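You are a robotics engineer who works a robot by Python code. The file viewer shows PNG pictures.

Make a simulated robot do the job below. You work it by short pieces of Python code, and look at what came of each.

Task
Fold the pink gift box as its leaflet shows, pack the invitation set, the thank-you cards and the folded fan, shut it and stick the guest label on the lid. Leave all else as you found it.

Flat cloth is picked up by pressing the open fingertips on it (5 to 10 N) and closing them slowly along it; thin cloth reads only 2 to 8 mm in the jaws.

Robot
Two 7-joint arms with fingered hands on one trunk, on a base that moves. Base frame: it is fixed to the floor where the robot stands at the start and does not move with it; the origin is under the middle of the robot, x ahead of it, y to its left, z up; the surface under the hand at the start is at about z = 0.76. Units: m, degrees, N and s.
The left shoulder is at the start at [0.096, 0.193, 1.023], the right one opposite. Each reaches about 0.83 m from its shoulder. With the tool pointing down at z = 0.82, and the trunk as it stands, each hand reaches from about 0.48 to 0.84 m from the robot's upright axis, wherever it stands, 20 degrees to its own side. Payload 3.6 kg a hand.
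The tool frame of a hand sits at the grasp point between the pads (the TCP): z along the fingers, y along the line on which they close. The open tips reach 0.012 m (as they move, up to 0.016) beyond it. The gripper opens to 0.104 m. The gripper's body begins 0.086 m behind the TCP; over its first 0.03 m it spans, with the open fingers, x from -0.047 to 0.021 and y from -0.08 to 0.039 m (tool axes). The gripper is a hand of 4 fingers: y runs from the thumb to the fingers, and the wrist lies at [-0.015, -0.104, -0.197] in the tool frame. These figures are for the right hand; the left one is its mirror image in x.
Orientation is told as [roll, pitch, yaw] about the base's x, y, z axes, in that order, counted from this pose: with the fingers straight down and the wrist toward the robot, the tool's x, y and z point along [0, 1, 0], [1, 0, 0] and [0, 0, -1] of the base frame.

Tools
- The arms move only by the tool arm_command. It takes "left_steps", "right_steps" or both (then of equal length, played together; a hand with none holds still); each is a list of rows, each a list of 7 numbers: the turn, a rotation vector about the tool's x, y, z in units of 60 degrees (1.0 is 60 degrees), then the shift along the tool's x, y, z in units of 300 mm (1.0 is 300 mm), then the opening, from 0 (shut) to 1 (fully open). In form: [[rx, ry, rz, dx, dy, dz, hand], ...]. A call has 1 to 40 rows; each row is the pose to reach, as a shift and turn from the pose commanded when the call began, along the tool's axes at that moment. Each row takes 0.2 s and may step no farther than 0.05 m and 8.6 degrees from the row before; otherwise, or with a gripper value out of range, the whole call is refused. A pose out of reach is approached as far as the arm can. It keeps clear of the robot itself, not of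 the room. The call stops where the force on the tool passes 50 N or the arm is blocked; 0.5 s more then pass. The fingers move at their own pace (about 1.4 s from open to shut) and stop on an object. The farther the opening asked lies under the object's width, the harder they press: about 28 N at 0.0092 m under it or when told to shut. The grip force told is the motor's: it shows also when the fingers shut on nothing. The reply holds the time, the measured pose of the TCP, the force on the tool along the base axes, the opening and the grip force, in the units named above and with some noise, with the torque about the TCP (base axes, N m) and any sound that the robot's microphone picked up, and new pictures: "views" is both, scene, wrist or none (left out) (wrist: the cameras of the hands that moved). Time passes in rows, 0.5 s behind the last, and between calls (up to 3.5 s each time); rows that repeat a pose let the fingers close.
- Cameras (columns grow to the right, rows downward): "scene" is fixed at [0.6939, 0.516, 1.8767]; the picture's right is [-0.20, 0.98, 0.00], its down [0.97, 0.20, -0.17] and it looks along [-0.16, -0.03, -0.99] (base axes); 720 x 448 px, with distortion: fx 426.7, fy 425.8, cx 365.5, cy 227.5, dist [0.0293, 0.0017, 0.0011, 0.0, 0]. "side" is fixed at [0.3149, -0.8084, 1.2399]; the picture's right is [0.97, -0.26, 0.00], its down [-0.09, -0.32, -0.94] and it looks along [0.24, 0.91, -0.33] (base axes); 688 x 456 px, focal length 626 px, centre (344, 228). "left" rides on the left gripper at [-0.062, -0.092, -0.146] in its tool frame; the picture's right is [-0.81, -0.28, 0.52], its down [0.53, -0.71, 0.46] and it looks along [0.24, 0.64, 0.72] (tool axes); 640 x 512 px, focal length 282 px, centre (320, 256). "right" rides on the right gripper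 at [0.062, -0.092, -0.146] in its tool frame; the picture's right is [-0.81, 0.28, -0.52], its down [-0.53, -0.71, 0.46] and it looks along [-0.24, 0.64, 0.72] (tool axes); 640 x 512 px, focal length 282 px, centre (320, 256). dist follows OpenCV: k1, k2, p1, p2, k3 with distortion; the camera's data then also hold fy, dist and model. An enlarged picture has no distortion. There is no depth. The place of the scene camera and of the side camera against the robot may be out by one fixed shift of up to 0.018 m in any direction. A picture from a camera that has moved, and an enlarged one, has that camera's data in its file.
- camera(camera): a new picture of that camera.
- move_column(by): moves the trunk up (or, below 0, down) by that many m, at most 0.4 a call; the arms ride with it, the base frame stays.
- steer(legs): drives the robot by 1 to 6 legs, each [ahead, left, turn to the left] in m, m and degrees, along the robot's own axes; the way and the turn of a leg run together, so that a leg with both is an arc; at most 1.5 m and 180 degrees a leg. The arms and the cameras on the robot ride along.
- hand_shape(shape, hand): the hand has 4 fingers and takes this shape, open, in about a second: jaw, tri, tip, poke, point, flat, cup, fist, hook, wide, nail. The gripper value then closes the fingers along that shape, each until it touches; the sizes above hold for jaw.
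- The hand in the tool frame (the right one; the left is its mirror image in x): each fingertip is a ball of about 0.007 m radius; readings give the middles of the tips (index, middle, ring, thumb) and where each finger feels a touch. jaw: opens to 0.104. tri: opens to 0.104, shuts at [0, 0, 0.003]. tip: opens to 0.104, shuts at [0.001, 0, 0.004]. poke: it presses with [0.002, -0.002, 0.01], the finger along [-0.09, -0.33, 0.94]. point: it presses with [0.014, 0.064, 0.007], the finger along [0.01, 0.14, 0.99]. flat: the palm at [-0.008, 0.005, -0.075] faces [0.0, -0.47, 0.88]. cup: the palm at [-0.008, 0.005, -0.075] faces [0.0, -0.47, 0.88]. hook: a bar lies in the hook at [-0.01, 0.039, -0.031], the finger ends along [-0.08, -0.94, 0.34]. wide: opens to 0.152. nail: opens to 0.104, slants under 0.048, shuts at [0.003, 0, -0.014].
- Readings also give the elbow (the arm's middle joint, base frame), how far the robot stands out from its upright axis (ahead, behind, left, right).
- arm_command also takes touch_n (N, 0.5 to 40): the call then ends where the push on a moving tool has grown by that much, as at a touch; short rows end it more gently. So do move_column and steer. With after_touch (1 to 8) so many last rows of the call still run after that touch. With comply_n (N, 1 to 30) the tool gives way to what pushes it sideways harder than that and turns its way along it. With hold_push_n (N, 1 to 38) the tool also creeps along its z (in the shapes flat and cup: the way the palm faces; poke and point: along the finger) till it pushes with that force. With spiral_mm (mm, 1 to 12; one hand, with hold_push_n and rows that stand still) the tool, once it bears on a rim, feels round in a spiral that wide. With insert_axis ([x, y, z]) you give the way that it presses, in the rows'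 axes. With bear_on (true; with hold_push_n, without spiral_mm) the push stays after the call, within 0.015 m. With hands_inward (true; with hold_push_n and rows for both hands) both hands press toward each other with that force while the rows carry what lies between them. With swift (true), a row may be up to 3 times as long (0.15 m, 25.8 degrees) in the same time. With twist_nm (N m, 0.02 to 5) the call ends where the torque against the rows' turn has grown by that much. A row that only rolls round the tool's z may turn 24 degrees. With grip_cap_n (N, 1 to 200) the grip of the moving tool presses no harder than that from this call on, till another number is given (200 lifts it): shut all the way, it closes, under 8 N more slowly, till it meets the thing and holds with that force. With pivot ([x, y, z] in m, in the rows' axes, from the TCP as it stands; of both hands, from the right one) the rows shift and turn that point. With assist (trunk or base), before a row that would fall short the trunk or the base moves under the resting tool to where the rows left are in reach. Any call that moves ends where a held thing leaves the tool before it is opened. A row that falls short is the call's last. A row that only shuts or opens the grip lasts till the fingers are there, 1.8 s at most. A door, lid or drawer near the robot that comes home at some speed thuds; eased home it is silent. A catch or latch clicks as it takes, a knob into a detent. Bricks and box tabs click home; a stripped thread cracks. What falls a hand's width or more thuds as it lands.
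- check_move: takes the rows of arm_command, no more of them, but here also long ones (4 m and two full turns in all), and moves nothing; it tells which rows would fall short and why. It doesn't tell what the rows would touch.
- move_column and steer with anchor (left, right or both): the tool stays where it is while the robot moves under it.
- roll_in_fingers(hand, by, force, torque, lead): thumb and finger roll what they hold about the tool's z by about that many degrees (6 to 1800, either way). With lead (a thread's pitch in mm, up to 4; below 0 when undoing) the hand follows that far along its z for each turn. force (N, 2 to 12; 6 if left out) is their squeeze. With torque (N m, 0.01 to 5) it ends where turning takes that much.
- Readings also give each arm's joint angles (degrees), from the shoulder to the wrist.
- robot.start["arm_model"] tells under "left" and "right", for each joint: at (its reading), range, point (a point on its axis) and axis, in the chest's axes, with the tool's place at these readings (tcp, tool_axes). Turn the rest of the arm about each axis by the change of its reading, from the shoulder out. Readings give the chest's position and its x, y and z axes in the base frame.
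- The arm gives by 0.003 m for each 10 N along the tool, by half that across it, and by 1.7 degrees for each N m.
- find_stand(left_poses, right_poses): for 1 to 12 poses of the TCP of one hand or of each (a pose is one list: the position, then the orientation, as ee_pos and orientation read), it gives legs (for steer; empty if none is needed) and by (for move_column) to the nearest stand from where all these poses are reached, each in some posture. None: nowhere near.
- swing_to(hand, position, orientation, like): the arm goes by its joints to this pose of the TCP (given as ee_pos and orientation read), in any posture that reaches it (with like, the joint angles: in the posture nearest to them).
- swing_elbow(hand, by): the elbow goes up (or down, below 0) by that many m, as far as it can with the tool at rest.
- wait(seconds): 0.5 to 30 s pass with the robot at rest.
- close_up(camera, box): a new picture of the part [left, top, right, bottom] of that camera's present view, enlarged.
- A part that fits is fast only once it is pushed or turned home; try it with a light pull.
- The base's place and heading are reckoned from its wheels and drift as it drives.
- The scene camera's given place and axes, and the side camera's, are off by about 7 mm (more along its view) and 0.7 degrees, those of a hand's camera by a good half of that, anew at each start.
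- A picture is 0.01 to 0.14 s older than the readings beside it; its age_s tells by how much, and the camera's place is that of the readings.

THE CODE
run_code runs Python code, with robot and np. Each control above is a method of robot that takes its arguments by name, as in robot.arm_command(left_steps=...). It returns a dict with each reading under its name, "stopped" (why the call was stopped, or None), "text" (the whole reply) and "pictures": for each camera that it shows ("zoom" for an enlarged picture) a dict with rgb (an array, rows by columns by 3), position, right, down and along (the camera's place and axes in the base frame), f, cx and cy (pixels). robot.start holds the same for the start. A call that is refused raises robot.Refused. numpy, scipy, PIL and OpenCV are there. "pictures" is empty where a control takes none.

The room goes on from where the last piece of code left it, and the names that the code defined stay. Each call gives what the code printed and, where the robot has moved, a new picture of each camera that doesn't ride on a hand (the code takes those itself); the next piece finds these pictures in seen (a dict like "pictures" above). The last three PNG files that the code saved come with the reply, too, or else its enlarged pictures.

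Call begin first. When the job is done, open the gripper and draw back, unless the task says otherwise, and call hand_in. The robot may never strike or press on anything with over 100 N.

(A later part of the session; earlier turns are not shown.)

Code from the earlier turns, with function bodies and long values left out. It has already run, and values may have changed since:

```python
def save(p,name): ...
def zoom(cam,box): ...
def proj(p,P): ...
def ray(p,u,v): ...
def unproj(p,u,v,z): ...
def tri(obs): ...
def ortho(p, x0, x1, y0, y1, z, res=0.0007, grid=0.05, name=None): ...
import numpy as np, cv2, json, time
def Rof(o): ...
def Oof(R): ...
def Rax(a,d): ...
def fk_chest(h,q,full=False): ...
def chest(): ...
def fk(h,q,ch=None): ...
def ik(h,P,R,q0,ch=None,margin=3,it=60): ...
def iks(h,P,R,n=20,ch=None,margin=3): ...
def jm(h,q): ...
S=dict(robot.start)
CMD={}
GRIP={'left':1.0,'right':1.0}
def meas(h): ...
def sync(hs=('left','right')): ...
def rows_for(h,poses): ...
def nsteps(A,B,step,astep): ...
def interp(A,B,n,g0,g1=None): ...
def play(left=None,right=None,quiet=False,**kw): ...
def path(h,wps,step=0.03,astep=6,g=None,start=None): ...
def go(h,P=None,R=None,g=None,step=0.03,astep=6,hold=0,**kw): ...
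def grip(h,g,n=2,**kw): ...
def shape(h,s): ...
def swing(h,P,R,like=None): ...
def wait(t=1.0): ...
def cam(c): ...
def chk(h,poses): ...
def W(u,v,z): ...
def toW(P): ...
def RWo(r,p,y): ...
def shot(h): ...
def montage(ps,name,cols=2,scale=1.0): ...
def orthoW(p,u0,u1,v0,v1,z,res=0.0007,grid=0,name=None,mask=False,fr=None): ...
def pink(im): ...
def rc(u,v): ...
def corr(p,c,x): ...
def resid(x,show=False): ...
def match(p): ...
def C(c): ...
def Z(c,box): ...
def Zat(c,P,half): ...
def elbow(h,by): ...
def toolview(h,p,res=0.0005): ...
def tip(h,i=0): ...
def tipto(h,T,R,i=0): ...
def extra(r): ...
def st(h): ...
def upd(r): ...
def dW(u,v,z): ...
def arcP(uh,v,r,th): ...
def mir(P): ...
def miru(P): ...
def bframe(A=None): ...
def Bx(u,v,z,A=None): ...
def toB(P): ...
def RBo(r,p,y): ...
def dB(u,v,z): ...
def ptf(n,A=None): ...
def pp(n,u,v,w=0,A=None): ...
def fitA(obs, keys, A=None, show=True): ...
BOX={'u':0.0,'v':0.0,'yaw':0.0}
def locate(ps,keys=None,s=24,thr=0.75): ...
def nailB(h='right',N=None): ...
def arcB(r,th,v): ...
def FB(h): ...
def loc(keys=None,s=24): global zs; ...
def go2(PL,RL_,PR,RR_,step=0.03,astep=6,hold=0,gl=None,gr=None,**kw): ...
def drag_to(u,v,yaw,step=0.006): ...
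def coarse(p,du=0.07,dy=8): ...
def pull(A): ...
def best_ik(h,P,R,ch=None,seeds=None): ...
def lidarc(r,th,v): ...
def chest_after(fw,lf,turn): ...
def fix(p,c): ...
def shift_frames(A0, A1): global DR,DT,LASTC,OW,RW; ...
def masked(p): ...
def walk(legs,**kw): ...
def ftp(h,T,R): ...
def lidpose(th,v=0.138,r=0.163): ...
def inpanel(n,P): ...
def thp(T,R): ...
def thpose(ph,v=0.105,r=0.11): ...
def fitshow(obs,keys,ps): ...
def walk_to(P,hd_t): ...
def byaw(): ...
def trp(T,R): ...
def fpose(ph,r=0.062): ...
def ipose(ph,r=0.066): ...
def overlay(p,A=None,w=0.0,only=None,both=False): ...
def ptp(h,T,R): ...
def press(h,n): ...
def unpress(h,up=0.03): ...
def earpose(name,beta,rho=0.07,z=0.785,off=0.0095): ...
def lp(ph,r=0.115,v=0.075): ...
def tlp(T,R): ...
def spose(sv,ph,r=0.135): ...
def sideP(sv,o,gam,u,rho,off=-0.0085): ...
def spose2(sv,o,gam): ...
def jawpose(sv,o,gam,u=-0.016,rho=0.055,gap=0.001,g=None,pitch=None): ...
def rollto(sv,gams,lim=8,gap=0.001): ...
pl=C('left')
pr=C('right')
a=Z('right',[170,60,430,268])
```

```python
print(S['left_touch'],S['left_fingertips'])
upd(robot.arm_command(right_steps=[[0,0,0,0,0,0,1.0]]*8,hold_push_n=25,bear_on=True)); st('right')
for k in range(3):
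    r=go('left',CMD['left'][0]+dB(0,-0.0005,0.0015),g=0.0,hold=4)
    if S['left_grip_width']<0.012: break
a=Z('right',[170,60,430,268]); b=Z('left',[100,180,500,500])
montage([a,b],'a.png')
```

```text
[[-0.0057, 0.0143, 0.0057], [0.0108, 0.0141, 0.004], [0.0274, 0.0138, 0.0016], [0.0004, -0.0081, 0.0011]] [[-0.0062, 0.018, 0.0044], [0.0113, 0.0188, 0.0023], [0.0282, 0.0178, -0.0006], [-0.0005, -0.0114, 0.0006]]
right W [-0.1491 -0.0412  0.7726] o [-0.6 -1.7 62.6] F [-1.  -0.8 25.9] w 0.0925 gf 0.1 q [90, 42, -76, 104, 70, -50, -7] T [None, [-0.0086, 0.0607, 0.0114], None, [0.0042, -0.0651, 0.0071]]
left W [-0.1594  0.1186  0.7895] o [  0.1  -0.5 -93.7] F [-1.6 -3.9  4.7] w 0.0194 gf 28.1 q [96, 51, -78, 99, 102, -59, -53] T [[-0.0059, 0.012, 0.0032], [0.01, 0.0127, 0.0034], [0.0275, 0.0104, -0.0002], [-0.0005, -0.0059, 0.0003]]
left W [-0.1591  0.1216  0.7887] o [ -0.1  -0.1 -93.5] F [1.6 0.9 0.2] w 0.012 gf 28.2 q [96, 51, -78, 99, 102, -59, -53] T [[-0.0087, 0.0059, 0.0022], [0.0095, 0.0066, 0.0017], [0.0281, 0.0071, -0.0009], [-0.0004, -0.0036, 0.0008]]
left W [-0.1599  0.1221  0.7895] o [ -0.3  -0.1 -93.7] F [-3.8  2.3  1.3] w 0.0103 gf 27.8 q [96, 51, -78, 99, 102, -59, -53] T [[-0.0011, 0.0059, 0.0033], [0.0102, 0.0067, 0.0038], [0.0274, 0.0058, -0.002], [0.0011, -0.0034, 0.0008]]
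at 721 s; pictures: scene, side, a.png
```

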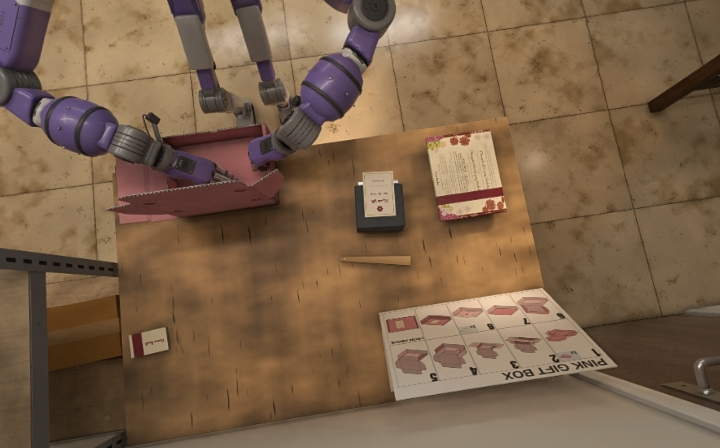

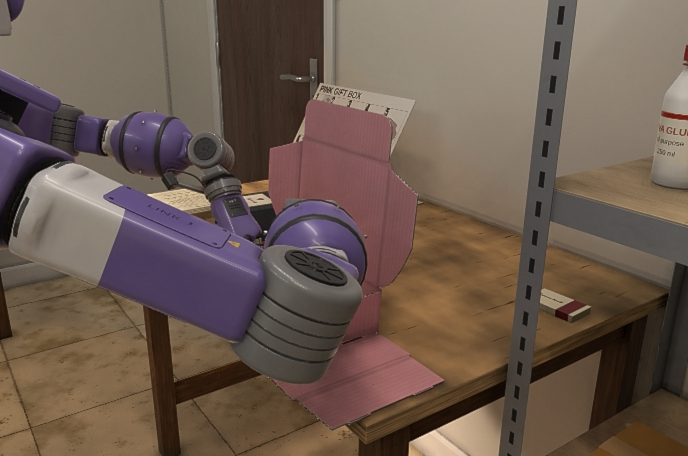

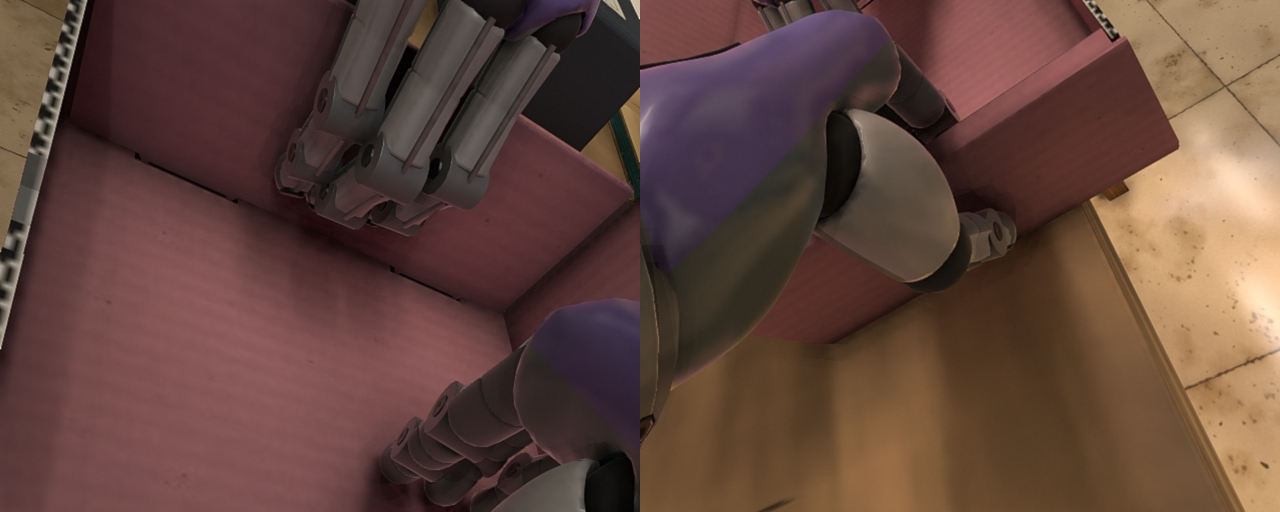

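```python
print([k for k in r.keys() if not k.startswith(('left','right'))])
for k in range(3):
    r=go('left',CMD['left'][0]+dB(0,0.0003,-0.0015),g=0.0,hold=4)
a=Z('right',[190,100,330,212]); b=Z('right',[290,130,400,218])
montage([a,b],'a.png')
```

```text
['stopped', 'text', 'time', 'trunk travel left (down, up)', 'robot x, y, heading', 'stands out', 'chest position', 'chest axes', 'pictures', 'bad']
left W [-0.1594  0.1211  0.7882] o [ -0.2  -0.2 -93.6] F [-2.6  5.3  3.4] w 0.0091 gf 28.5 q [96, 51, -78, 99, 102, -59, -53] T [[-0.0066, 0.006, 0.0023], [0.0116, 0.0053, 0.0024], [0.0281, 0.0059, -0.0013], [0.0009, -0.003, 0.0013]]
left W [-0.1594  0.1211  0.7881] o [ -0.1  -0.3 -93.6] F [-2.7  3.3  5. ] w 0.0092 gf 28.1 q [96, 51, -78, 99, 102, -59, -53] T [[-0.0055, 0.0062, 0.0036], [0.0117, 0.0057, 0.0031], [0.0278, 0.006, -0.001], [0.0002, -0.0037, 0.0008]]
left W [-0.1593  0.1212  0.7879] o [ -0.1  -0.3 -93.6] F [-3.7  2.8  8.5] w 0.0092 gf 27.9 q [96, 51, -78, 99, 102, -59, -53] T [[-0.0063, 0.0061, 0.0035], [0.0123, 0.0065, 0.0033], [0.0283, 0.0061, -0.0017], [-0.0002, -0.0027, 0.0009]]
at 729 s; pictures: scene, side, a.png
```

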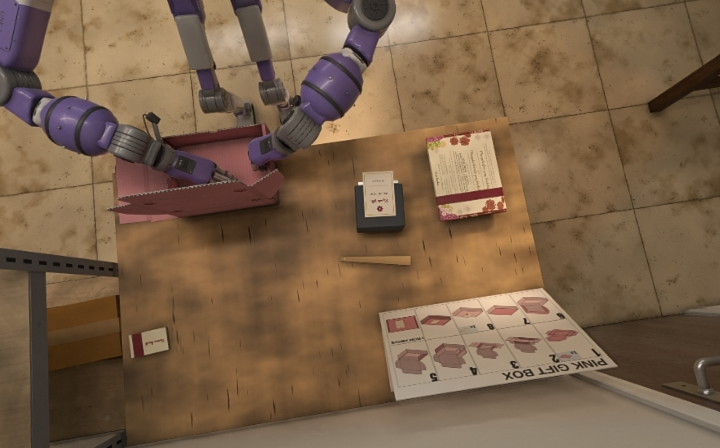

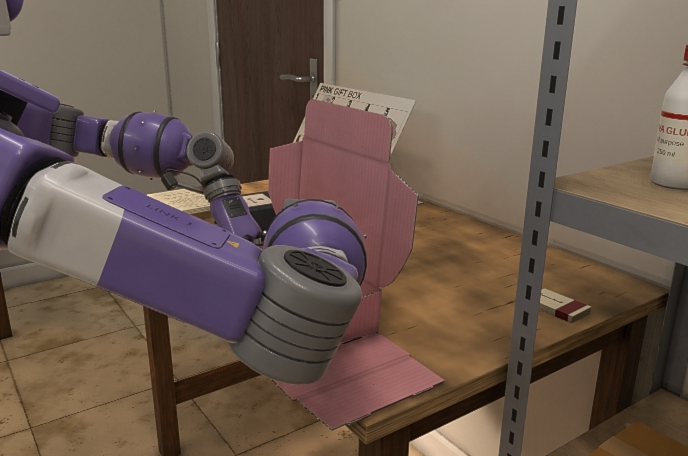

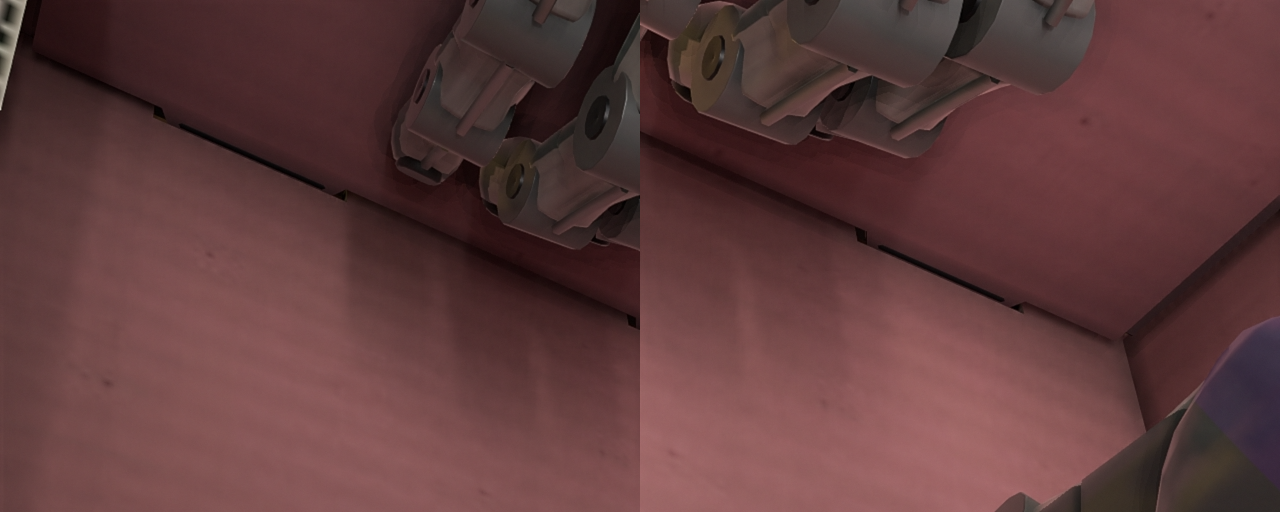

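```python
P,R=meas('left')
r=go('left',CMD['left'][0]+dB(0,0,0.002),g=0.0,hold=1,quiet=True)
r=grip('left',0.35,n=4); print(r['text'][-400:])
go('left',CMD['left'][0]+[0,0,0.085],step=0.015); wait(2)
a=Z('right',[190,100,330,212]); b=Z('right',[290,130,400,218]); pl=C('left'); c=Z('scene',[200,110,320,230])
montage([a,b,overlay(pl),c],'a.png')
```

```text
>> heard: click, click
left W [-0.1599  0.1216  0.7879] o [ -0.1  -0.2 -93.5] F [ 0.2 -0.5  0.1] w 0.0358 gf 0.0 q [96, 51, -78, 99, 102, -59, -53] T None
9.5, -6.6]
right_elbow: [0.3937, -0.3197, 0.985]
left joints allow a turn about the tool's z of: [140.0, -190.0]
trunk travel left (down, up): [-0.345, 0.191]
robot x, y, heading: [-0.0201, -0.0723, 20.9]
stands out: [0.557, 0.276, 0.49, 0.449]
chest position: [0.0382, -0.0521, 1.1247]
chest axes: [[0.7936, 0.3039, -0.5271], [-0.3577, 0.9338, -0.0002], [0.4922, 0.1887, 0.8498]]
heard: click, click
left W [-0.158   0.1223  0.8697] o [ -0.1  -0.2 -93.5] F [ 0.1 -0.3 -0.3] w 0.0358 gf 0.1 q [104, 53, -74, 103, 106, -66, -47] T None
at 741 s; pictures: scene, side, a.png
```

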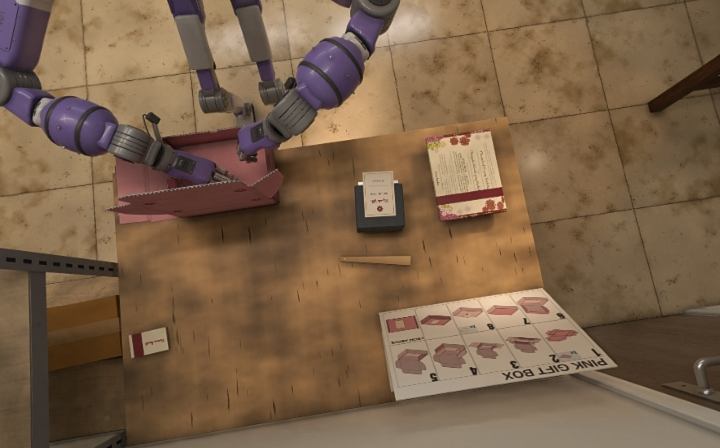

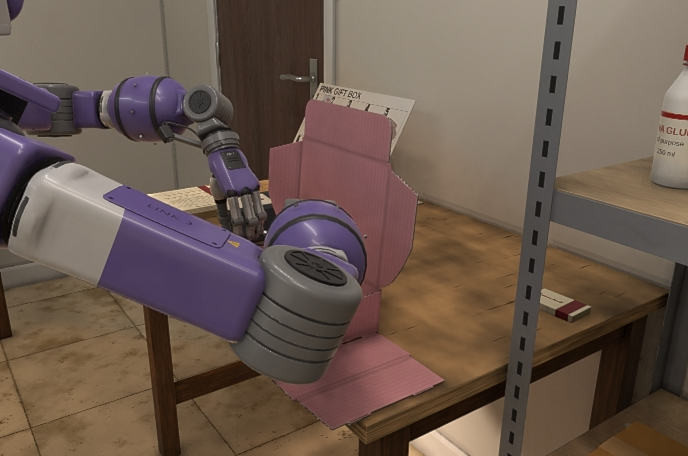

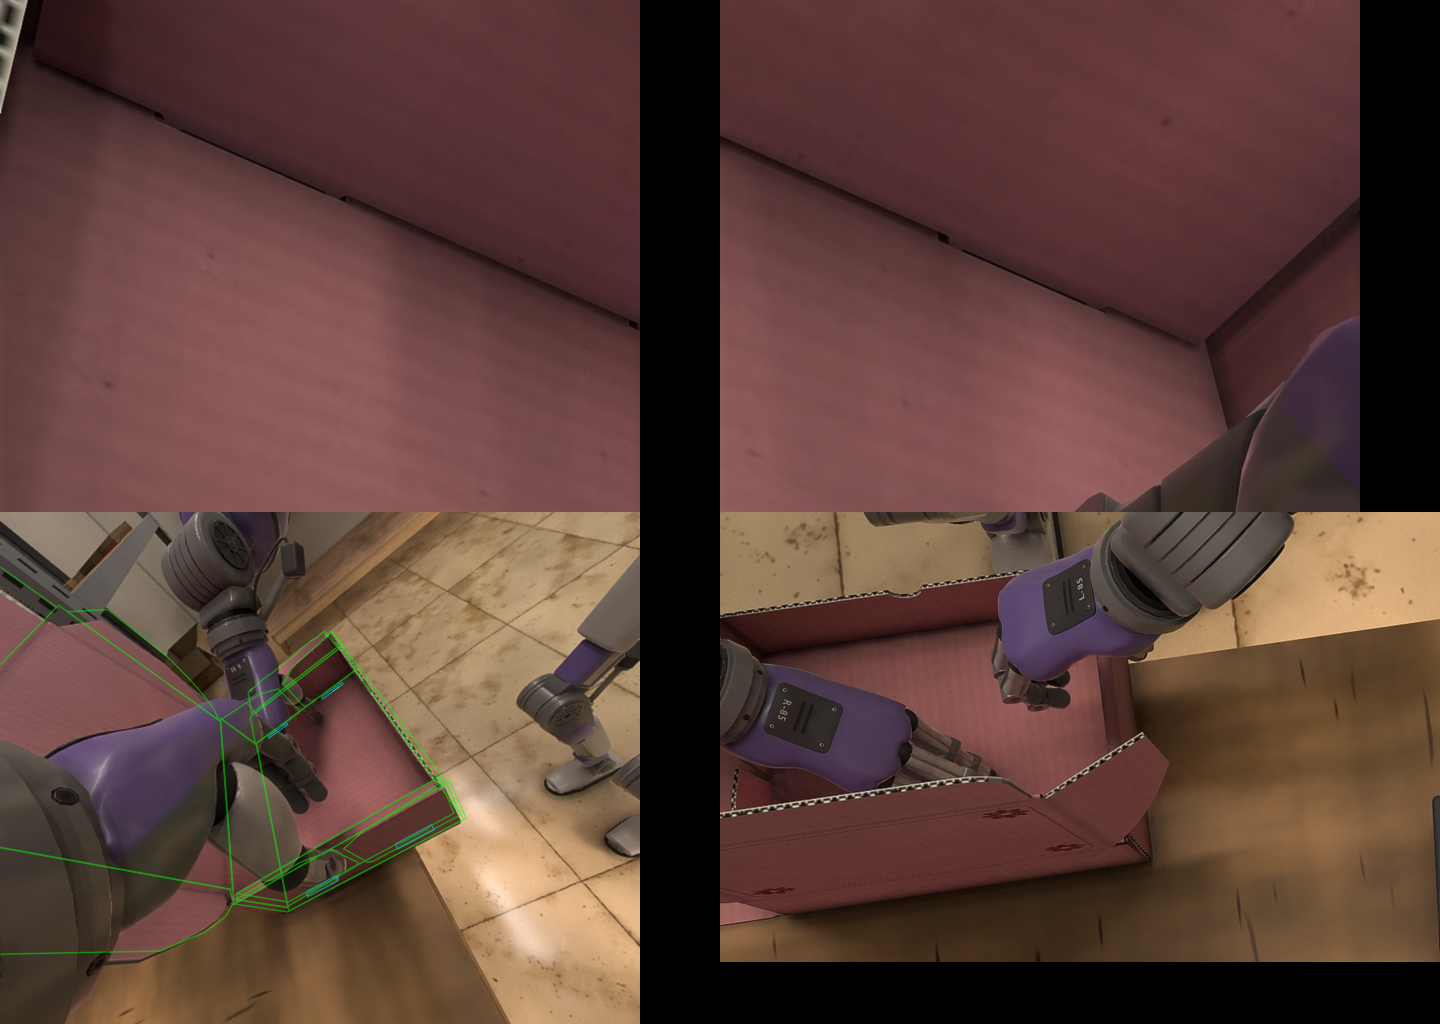

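```python
go('left',Bx(-0.03,0.16,0.90),RBo(0,0,-75),g=1.0)
unpress('right',0.05)
R=CMD['right'][1]
play(right=path('right',[(Bx(-0.01,-0.04,0.88),R),(Bx(-0.075,-0.27,0.89),RBo(0,-15,80))],step=0.025))
RL=RBo(0,-2,-65)
play(left=path('left',[(Bx(-0.005,0.035,0.87),RL),(Bx(0.0,0.035,0.787),RL)],step=0.02))
press('left',16)
shape('right','nail'); grip('right',0.44,n=4,quiet=True); wait(0.5)
pl=C('left'); pr=C('right'); a=Z('scene',[90,100,350,260])
locate([masked(pl),masked(pr),a],['sBR','sFR','iFR','iBR'],s=14)
BOX.update(B=87,lid=0,eBR=90)
montage([overlay(pl),overlay(pr),overlay(a)],'a.png')
```

```text
left W [-0.1703  0.1558  0.9003] o [ -0.1   0.  -78.7] F [0.  0.1 0.5] w 0.0951 gf 0.1 q [105, 63, -72, 113, 102, -63, -31] T None
right W [-0.1491 -0.0451  0.8083] o [-0.1 -2.1 62.6] F [-0.2  0.5  0.1] w 0.1027 gf 0.1 q [93, 44, -74, 108, 73, -53, -6] T None
right W [-0.2436 -0.2684  0.8919] o [  0.1 -15.   76.4] F [-0.2 -0.7 -0.7] w 0.1027 gf 0.1 q [78, 86, -55, 108, 135, -60, -75] T None
left W [-0.1483  0.0285  0.7865] o [  0.   -1.9 -68.7] F [-0.2  0.4 -0.8] w 0.0969 gf 0.1 q [97, 43, -82, 107, 72, -47, -3] T None
  stopped: stopped in row 7 (left hand): the force on the tool changed by as much as was asked; the commanded pose now lies on the row's line, as far along as the tool got
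left W [-0.1479  0.027   0.7717] o [  0.4  -2.1 -68.9] F [-0.7  2.3 15.9] w 0.1029 gf 0.2 q [96, 42, -84, 105, 70, -45, -4] T [None, [0.0079, 0.062, 0.0111], None, [-0.0005, -0.061, 0.007]]
box [-148.2   -6.8   -3.9] n 7 [0.4 1.2 0.5 2.1 0.9 0.2 0.6]
at 763 s; pictures: scene, side, a.png
```

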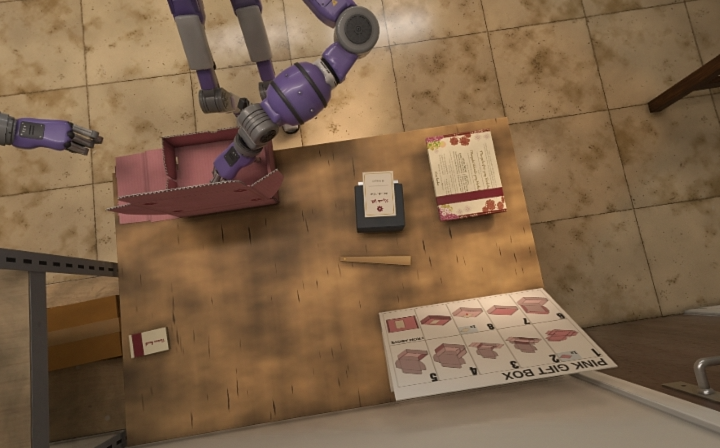

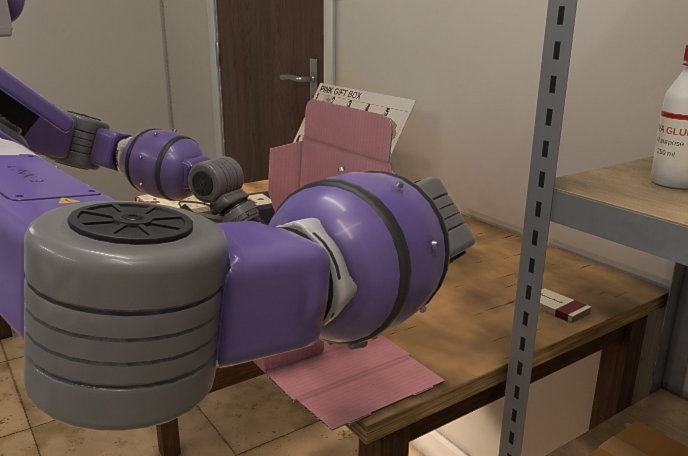

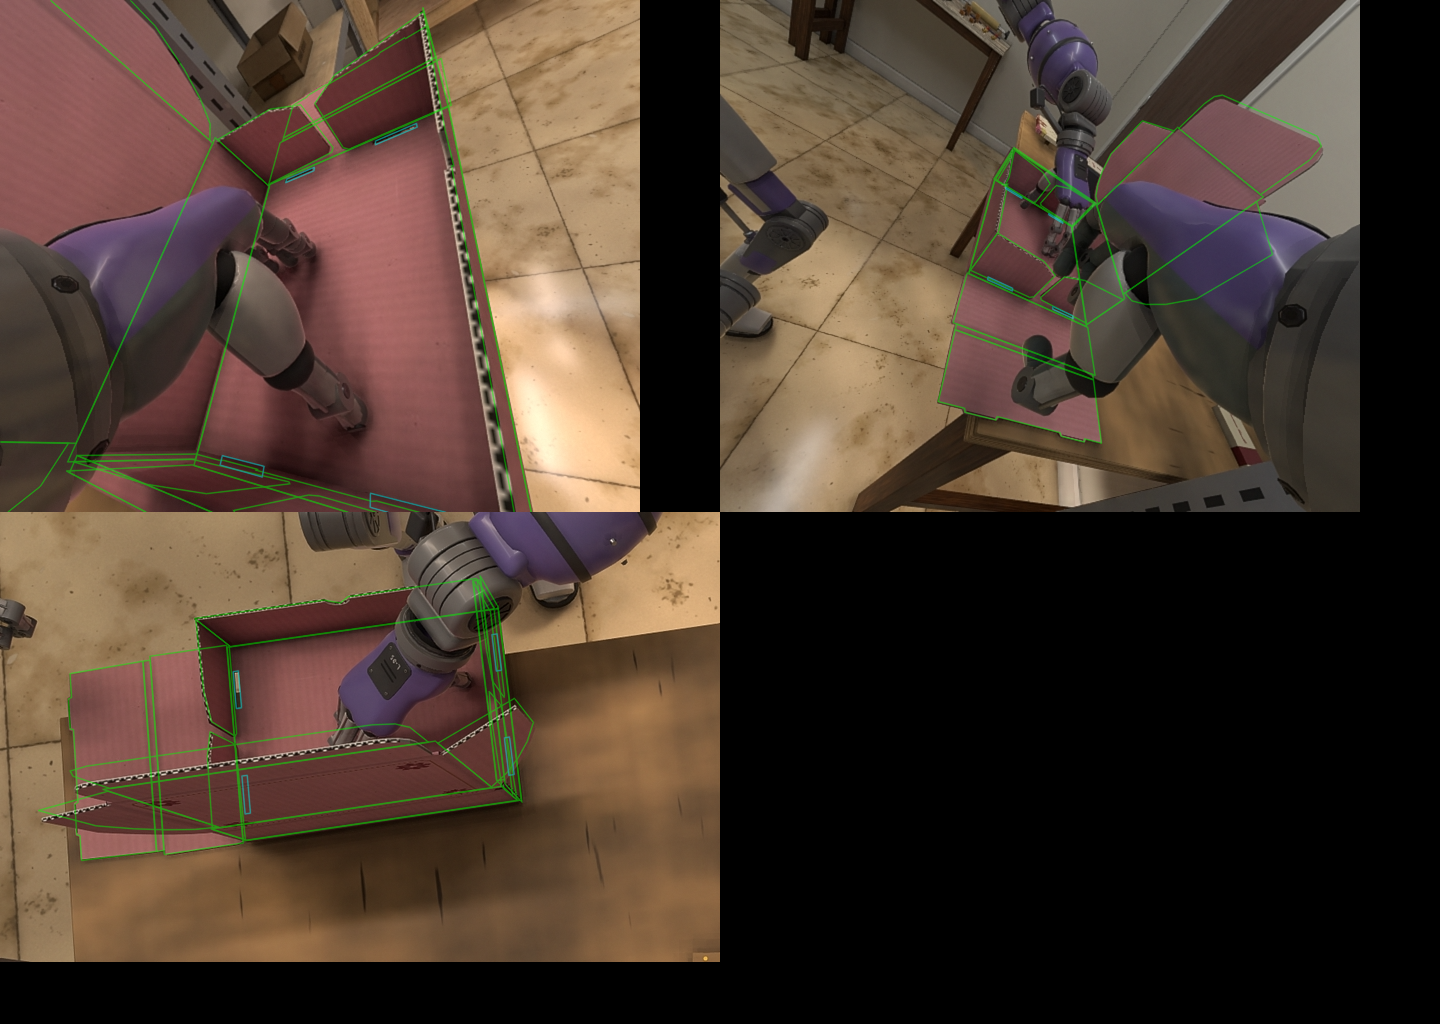

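```python
BOX.update(B=86,lid=-1)
TR=np.array(S['right_fingertips'][3]); print(TR)
RR=RBo(0,-27,85)
play(right=path('right',[(trp(Bx(-0.076,-0.302,0.83),RR),RR),(trp(Bx(-0.076,-0.302,0.785),RR),RR)],step=0.02))
r=play(right=path('right',[(trp(Bx(-0.076,-0.301,0.75),RR),RR),(trp(Bx(-0.076,-0.268,0.75),RR),RR)],step=0.005),touch_n=4)
if not r['stopped'] and not r['bad']:
    for seg in ((0,5,10,15,20),(28,36,44),(52,60,68)):
        ps=path('right',[spose(-1,t) for t in seg],step=0.008); r=play(right=ps+ps[-1:]*3); print('   L',FB('left').round(1))
        if np.linalg.norm(S['right_force'])>5 or r['bad']: break
    else:
        for seg in (((68,16),(76,16),(83,16)),((90,16),(90,26),(90,36),(90,44))):
            ps=path('right',[spose2(-1,*t) for t in seg],step=0.006); r=play(right=ps+ps[-1:]*3); print('   L',FB('left').round(1))
            if np.linalg.norm(S['right_force'])>5 or r['bad']: break
BOX.update(oR=90,sR=22,iR=22)
pl=C('left'); pr=C('right')
montage([overlay(pl),overlay(pr)],'a.png')
```

```text
[ 0.0012 -0.0315 -0.0149]
right W [-0.2391 -0.2648  0.7893] o [  0.2 -27.   81.1] F [-0.6  0.6 -0.7] w 0.0457 gf 0.1 q [66, 74, -58, 90, 147, -63, -103] T None
right W [-0.2366 -0.2329  0.7534] o [  0.2 -27.   80.9] F [ 0.1 -3.  -0.5] w 0.0459 gf 0.0 q [65, 70, -61, 90, 145, -58, -104] T [None, None, None, [-0.0015, -0.0419, -0.0313]]
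right W [-0.2293 -0.2231  0.8079] o [  0.  -23.8  81. ] F [-1.4 -0.5 -1.2] w 0.0459 gf 0.0 q [71, 74, -59, 100, 139, -56, -91] T [None, None, None, [0.0, -0.0253, -0.0179]]
   L [-1.2  1.2 15.3]
right W [-0.2144 -0.1935  0.8518] o [ -0.1 -19.5  81.1] F [-0.4 -0.4  0.3] w 0.0457 gf 0.0 q [82, 72, -62, 106, 130, -56, -74] T [None, None, None, [0.0014, -0.0248, -0.0165]]
   L [-0.4  1.2 16. ]
right W [-0.2055 -0.1487  0.8826] o [  0.2 -15.3  80.9] F [ 0.8 -1.1 -0.6] w 0.0454 gf 0.1 q [89, 67, -63, 111, 118, -56, -56] T [None, None, None, [0.0007, -0.0237, -0.0135]]
   L [-0.5  1.9 16.9]
right W [-0.2031 -0.107   0.8937] o [  0.1 -14.8  80.9] F [-0.2 -1.4  1. ] w 0.0455 gf 0.0 q [92, 62, -64, 114, 112, -54, -45] T [None, None, None, [-0.0019, -0.0248, -0.007]]
   L [-0.5  0.8 15.7]
right W [-0.2003 -0.0626  0.8835] o [  0.2 -14.8  80.9] F [-1.2 -2.2  0.8] w 0.0456 gf 0.1 q [94, 56, -68, 115, 104, -51, -38] T [None, None, None, [-0.0027, -0.0246, -0.0058]]
   L [-0.3  1.6 15.7]
at 784 s; pictures: scene, side, a.png
```

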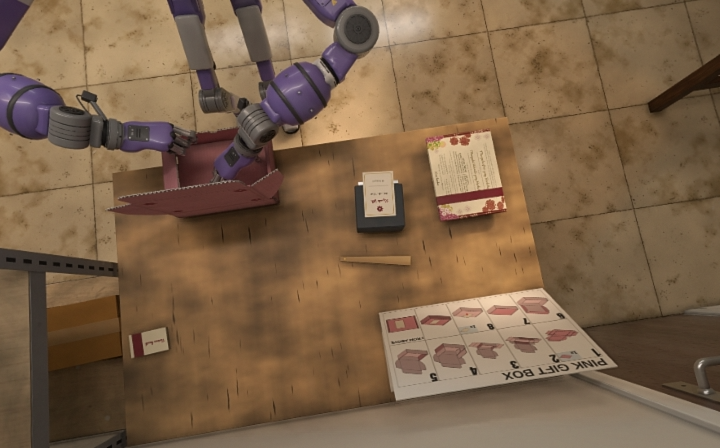

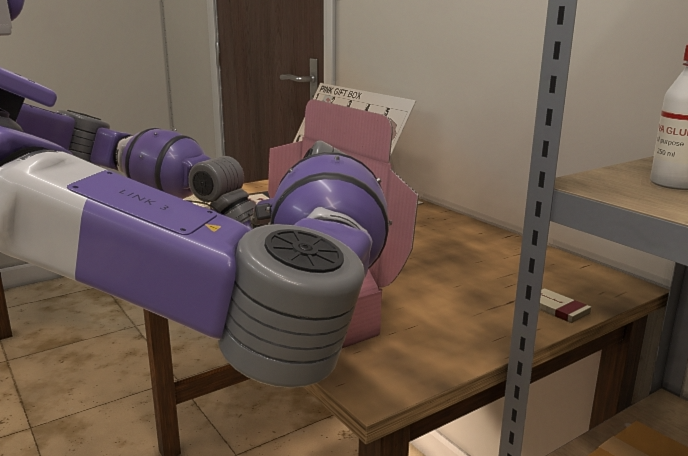

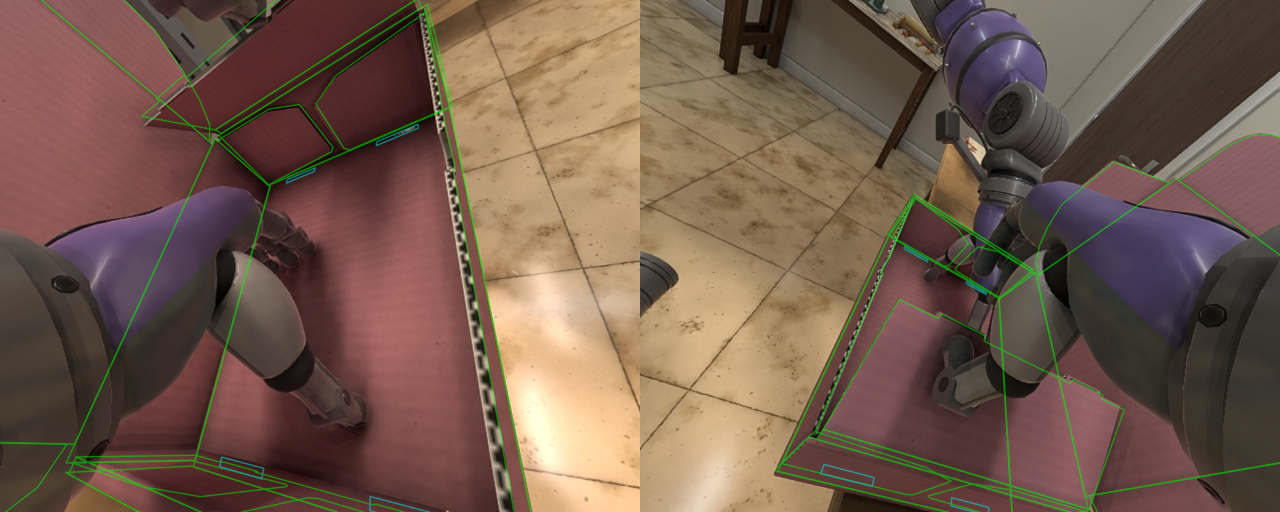

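```python
wait(3)
ps=path('right',[spose2(-1,*t) for t in ((90,30),(85,20),(75,15),(65,12),(57,10),(52,10))],step=0.008); play(right=ps+ps[-1:]*2)
go('right',CMD['right'][0]+[0,0,0.06],step=0.015)
shape('right','jaw'); grip('right',0.6,n=4); wait(0.5)
BOX.update(oR=57,sR=5,iR=5)
pl=C('left'); pr=C('right'); locate([masked(pl)],['sBR','sFR'],s=8)
montage([overlay(pl),overlay(pr)],'a.png')
```

```text
right W [-0.2087 -0.181   0.8667] o [  0.1 -14.8  80.9] F [0.4 0.2 0.5] w 0.0444 gf 0.0 q [86, 70, -62, 108, 122, -57, -63] T [None, None, [-0.0258, -0.0062, -0.0316], None]
right W [-0.2087 -0.1807  0.9256] o [  0.1 -14.8  80.9] F [ 0.6 -0.3 -0.2] w 0.0444 gf 0.2 q [92, 71, -58, 111, 123, -62, -56] T None
right W [-0.2101 -0.1793  0.9257] o [  0.1 -14.8  80.9] F [ 0.2  0.6 -0.4] w 0.0629 gf 0.0 q [91, 71, -58, 111, 123, -62, -56] T None
box [-148.6   -8.1   -3. ] n 2 [0.5 0.5]
at 801 s; pictures: scene, side, a.png
```

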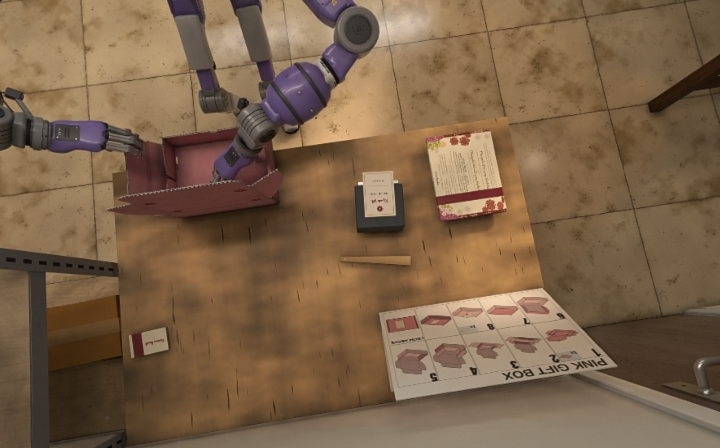

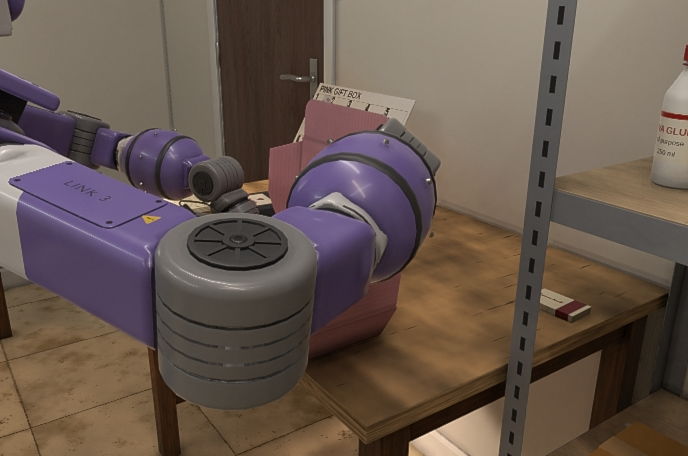

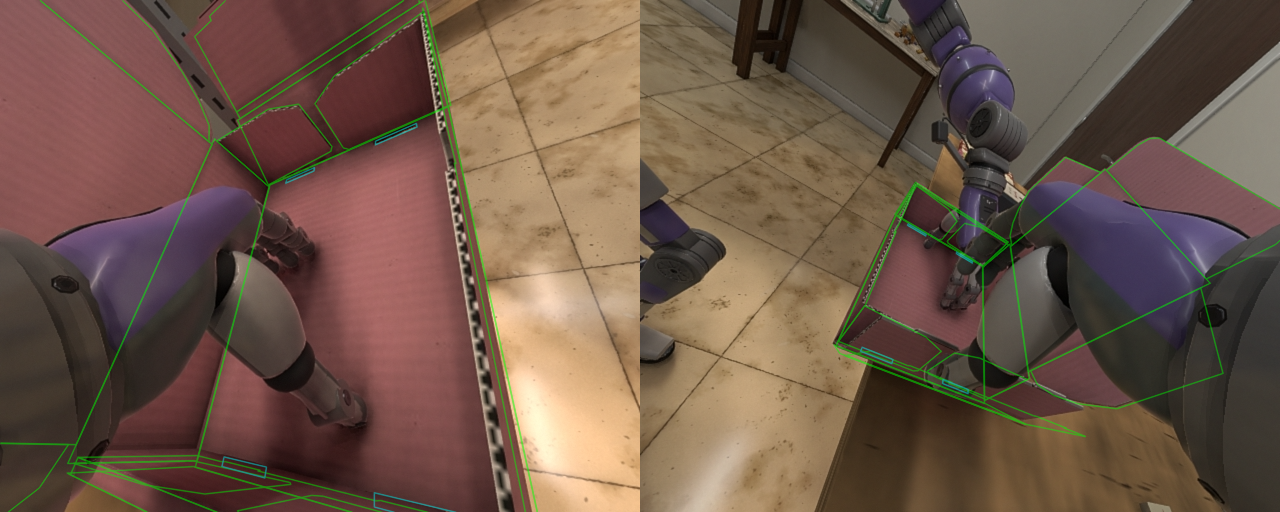

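```python
BOX.update(u=-0.1484,v=-0.0075,yaw=-3.7)
P,R,g=jawpose(-1,45,8,g=0.6,pitch=-18)
play(right=path('right',[(P+[0,0,0.075],R),(P+[0,0,0.0],R)],step=0.015))
for seg in (((55,10),(65,14),(75,16),(83,18)),((90,20),(90,32),(90,44),(90,56),(90,66))):
    ps=path('right',[jawpose(-1,*t,g=0.6,pitch=np.interp(t[1],[20,66],[-18,-27]))[:2] for t in seg],step=0.006); r=play(right=ps+ps[-1:]*3); print('   L',FB('left').round(1))
    if np.linalg.norm(S['right_force'])>6 or r['bad']: break
else:
    ok=rollto(-1,(76,84,92,100,108,116,124,132,140),lim=6)
BOX.update(oR=90,sR=70,iR=70)
pl=C('left'); pr=C('right')
montage([overlay(pl),overlay(pr)],'a.png')
```

```text
right W [-0.1832 -0.269   0.8509] o [  0.1 -18.1  86.5] F [-0.6 -0.8  0.3] w 0.0629 gf 0.0 q [85, 67, -60, 85, 132, -75, -86] T None
right W [-0.1771 -0.1785  0.8921] o [  0.  -18.1  86.5] F [-0.2 -1.6  0.7] w 0.0627 gf 0.1 q [91, 63, -61, 98, 127, -66, -69] T [None, [-0.0118, 0.0519, -0.001], None, None]
   L [ 0.3  3.2 15.5]
right W [-0.1741 -0.119   0.8587] o [  0.4 -27.   86. ] F [ 0.2 -1.4  2.7] w 0.0627 gf 0.1 q [84, 58, -61, 97, 130, -57, -74] T [None, [-0.009, 0.0372, 0.012], None, None]
   L [-0.3  3.3 15.3]
76 F [ 0.7 -3.3  2. ] w 0.0612 gf 1.8 T [False, True, False, True] other [ 0.3  2.6 16.1]
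84 F [-0.7 -2.2  1.2] w 0.0616 gf 0.3 T [False, True, False, True] other [-0.3  3.2 15.6]
92 F [-0.9 -1.4  3.4] w 0.0618 gf 0.6 T [False, True, False, True] other [-0.3  3.  15.2]
100 F [-0.8 -1.   1.9] w 0.0618 gf 0.2 T [False, True, False, True] other [ 0.3  1.9 15.9]
108 F [-0.9 -3.1  2. ] w 0.0559 gf 1.3 T [False, True, False, True] other [-0.8  2.  15.7]
116 F [-0.  -1.3  1.4] w 0.0574 gf 0.2 T [True, True, False, True] other [-0.7  2.8 16.2]
124 F [ 0.2 -1.8  1.6] w 0.0509 gf 1.9 T [True, True, False, True] other [-0.7  2.9 15.9]
132 F [-0.5 -2.5  2.1] w 0.0482 gf 1.7 T [True, False, False, True] other [-0.6  2.  15.1]
140 F [ 0.5 -3.3  2.1] w 0.0421 gf 2.6 T [True, True, True, True] other [-1.1  1.6 15.8]
at 835 s; pictures: scene, side, a.png
```

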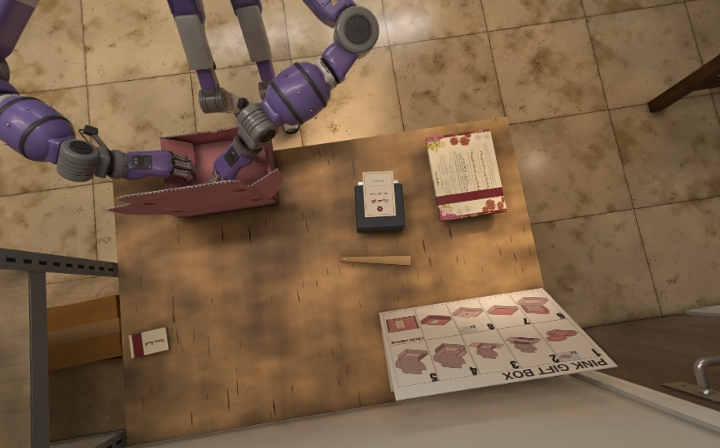

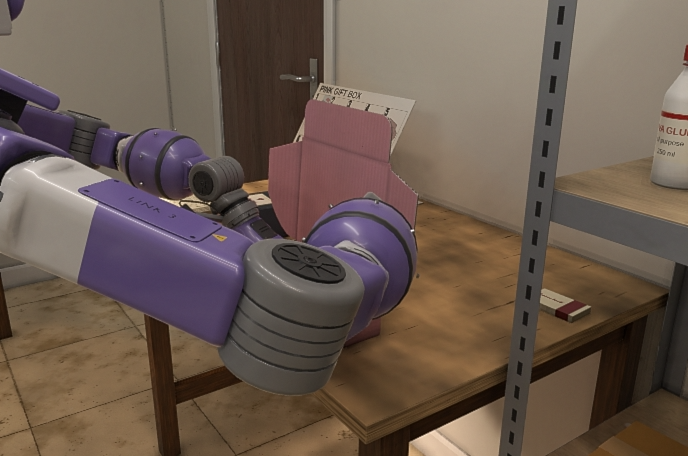

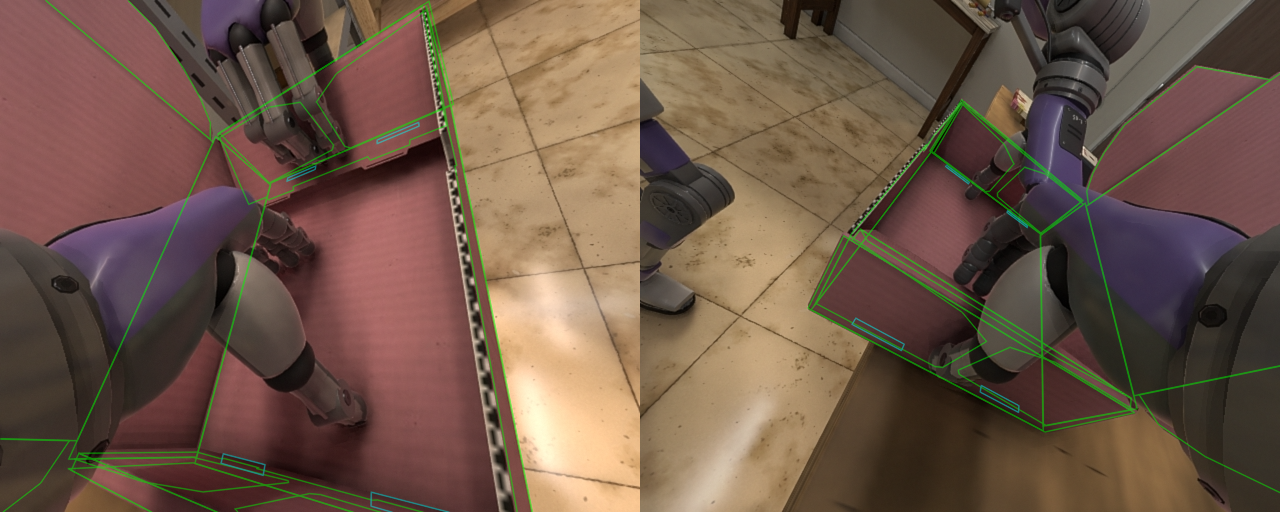

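```python
ok=rollto(-1,(148,155,162,167),lim=10,gap=0.001)
upd(robot.arm_command(left_steps=[[0,0,0,0,0,0,1.0]]*8,hold_push_n=25,bear_on=True)); st('left')
z0=CMD['right'][0][2]; RR=RBo(0,-2,90)
for k,(vv,dz) in enumerate(((-0.1255,0.0005),(-0.1275,0.002),(-0.1285,0.003),(-0.129,0.004))):
    r=go('right',Bx(-0.016,vv,z0+dz),RR,g=0.0,hold=4)
    if S['right_grip_width']<0.0115: break
a=Z('left',[210,70,450,262]); save(a,'a.png')
```

```text
148 F [-0.7 -1.6  1.8] w 0.0367 gf 1.9 T [True, True, True, True] other [-0.2  2.9 15. ]
155 F [-1.5 -2.4  1.6] w 0.0346 gf 2.8 T [True, False, True, True] other [-0.4  1.8 15.5]
162 F [ 0.4 -2.8  2.8] w 0.0275 gf 2.5 T [True, False, True, True] other [-0.1  1.2 16.5]
167 F [ 0.1 -3.   2.8] w 0.0236 gf 4.4 T [True, True, True, True] other [-0.8  1.8 16.3]
left W [-0.1472  0.0266  0.7724] o [  0.5  -2.1 -68.5] F [-2.9  3.  25.4] w 0.092 gf 0.0 q [96, 42, -84, 105, 70, -45, -3] T [None, [0.0077, 0.0604, 0.0129], None, [-0.0038, -0.0659, 0.0063]]
right W [-0.1741 -0.1264  0.7889] o [ 0.1 -2.1 86.4] F [0.7 0.9 0.8] w 0.0195 gf 28.5 q [93, 52, -74, 99, 102, -59, -54] T [[0.0049, 0.0121, 0.0046], [-0.0109, 0.0123, 0.0038], [-0.0286, 0.0105, 0.0009], [-0.0005, -0.0112, 0.0026]]
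right W [-0.1741 -0.1285  0.7894] o [ 0.1 -1.9 86.4] F [ 2.   2.1 -0.7] w 0.0183 gf 27.8 q [93, 52, -74, 99, 102, -59, -54] T [[0.0043, 0.0106, 0.004], [-0.0112, 0.0107, 0.0043], [-0.0265, 0.0099, 0.0011], [0.0006, -0.0107, 0.0018]]
right W [-0.1747 -0.1301  0.7889] o [ 0.2 -1.9 86.4] F [ 2.   2.8 -1.4] w 0.0151 gf 27.6 q [92, 53, -74, 100, 102, -59, -54] T [[0.0051, 0.0086, 0.0042], [-0.0105, 0.0095, 0.0026], [-0.027, 0.0085, 0.0002], [-0.0004, -0.0106, 0.002]]
right W [-0.1749 -0.1313  0.7903] o [ 0.1 -1.9 86.2] F [ 1.7 -1.9 -2.2] w 0.0139 gf 28.0 q [93, 53, -74, 100, 102, -59, -54] T [[0.0052, 0.0069, 0.0034], [-0.012, 0.0074, 0.003], [-0.027, 0.0064, -0.0006], [0.0003, -0.009, 0.0021]]
at 856 s; pictures: scene, side, a.png
```

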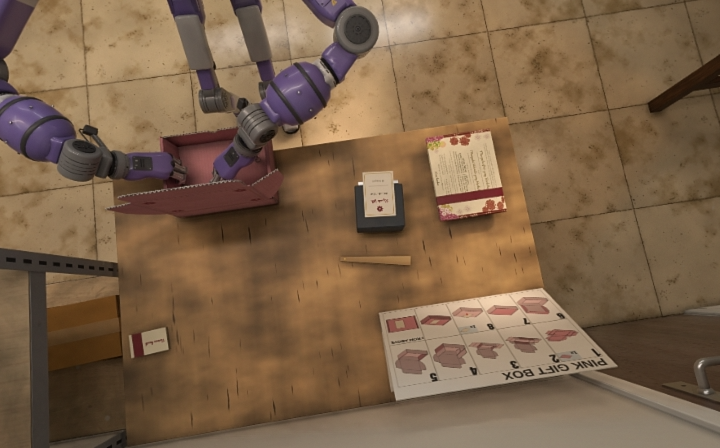

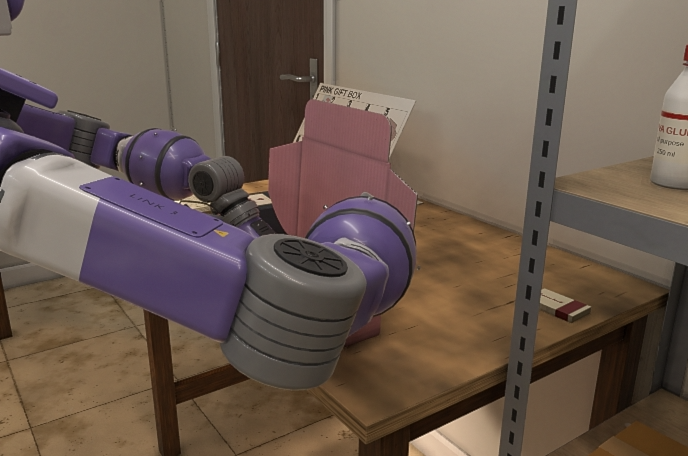

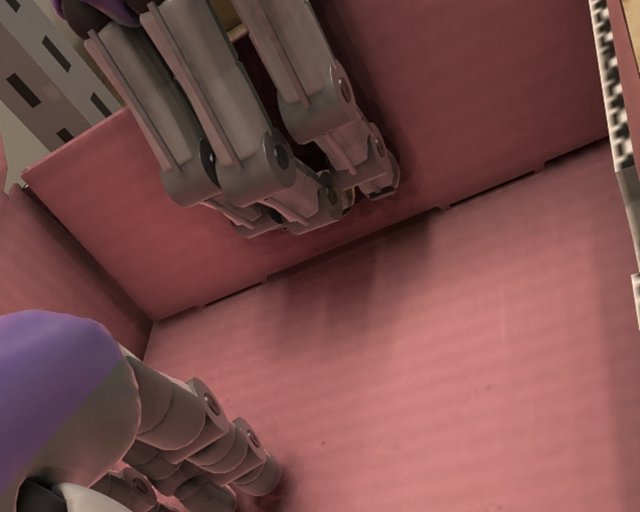

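```python
for k,(vv,dz) in enumerate(((-0.1305,0.005),(-0.1315,0.0055),(-0.132,0.004),(-0.1315,0.002))):
    r=go('right',Bx(-0.016,vv,z0+dz),RR,g=0.0,hold=5)
    if S['right_grip_width']<0.0102: break
a=Z('left',[210,70,450,262]); save(a,'a.png')
```

```text
right W [-0.1756 -0.134   0.7909] o [ 0.1 -1.9 86.2] F [ 0.4 -4.1 -2.4] w 0.0063 gf 28.2 q [93, 53, -74, 100, 103, -59, -54] T [[0.0072, 0.0038, 0.003], [-0.0106, 0.004, 0.0025], [-0.0276, 0.0044, -0.0014], [0.0012, -0.0063, 0.0013]]
at 860 s; pictures: scene, side, a.png
```

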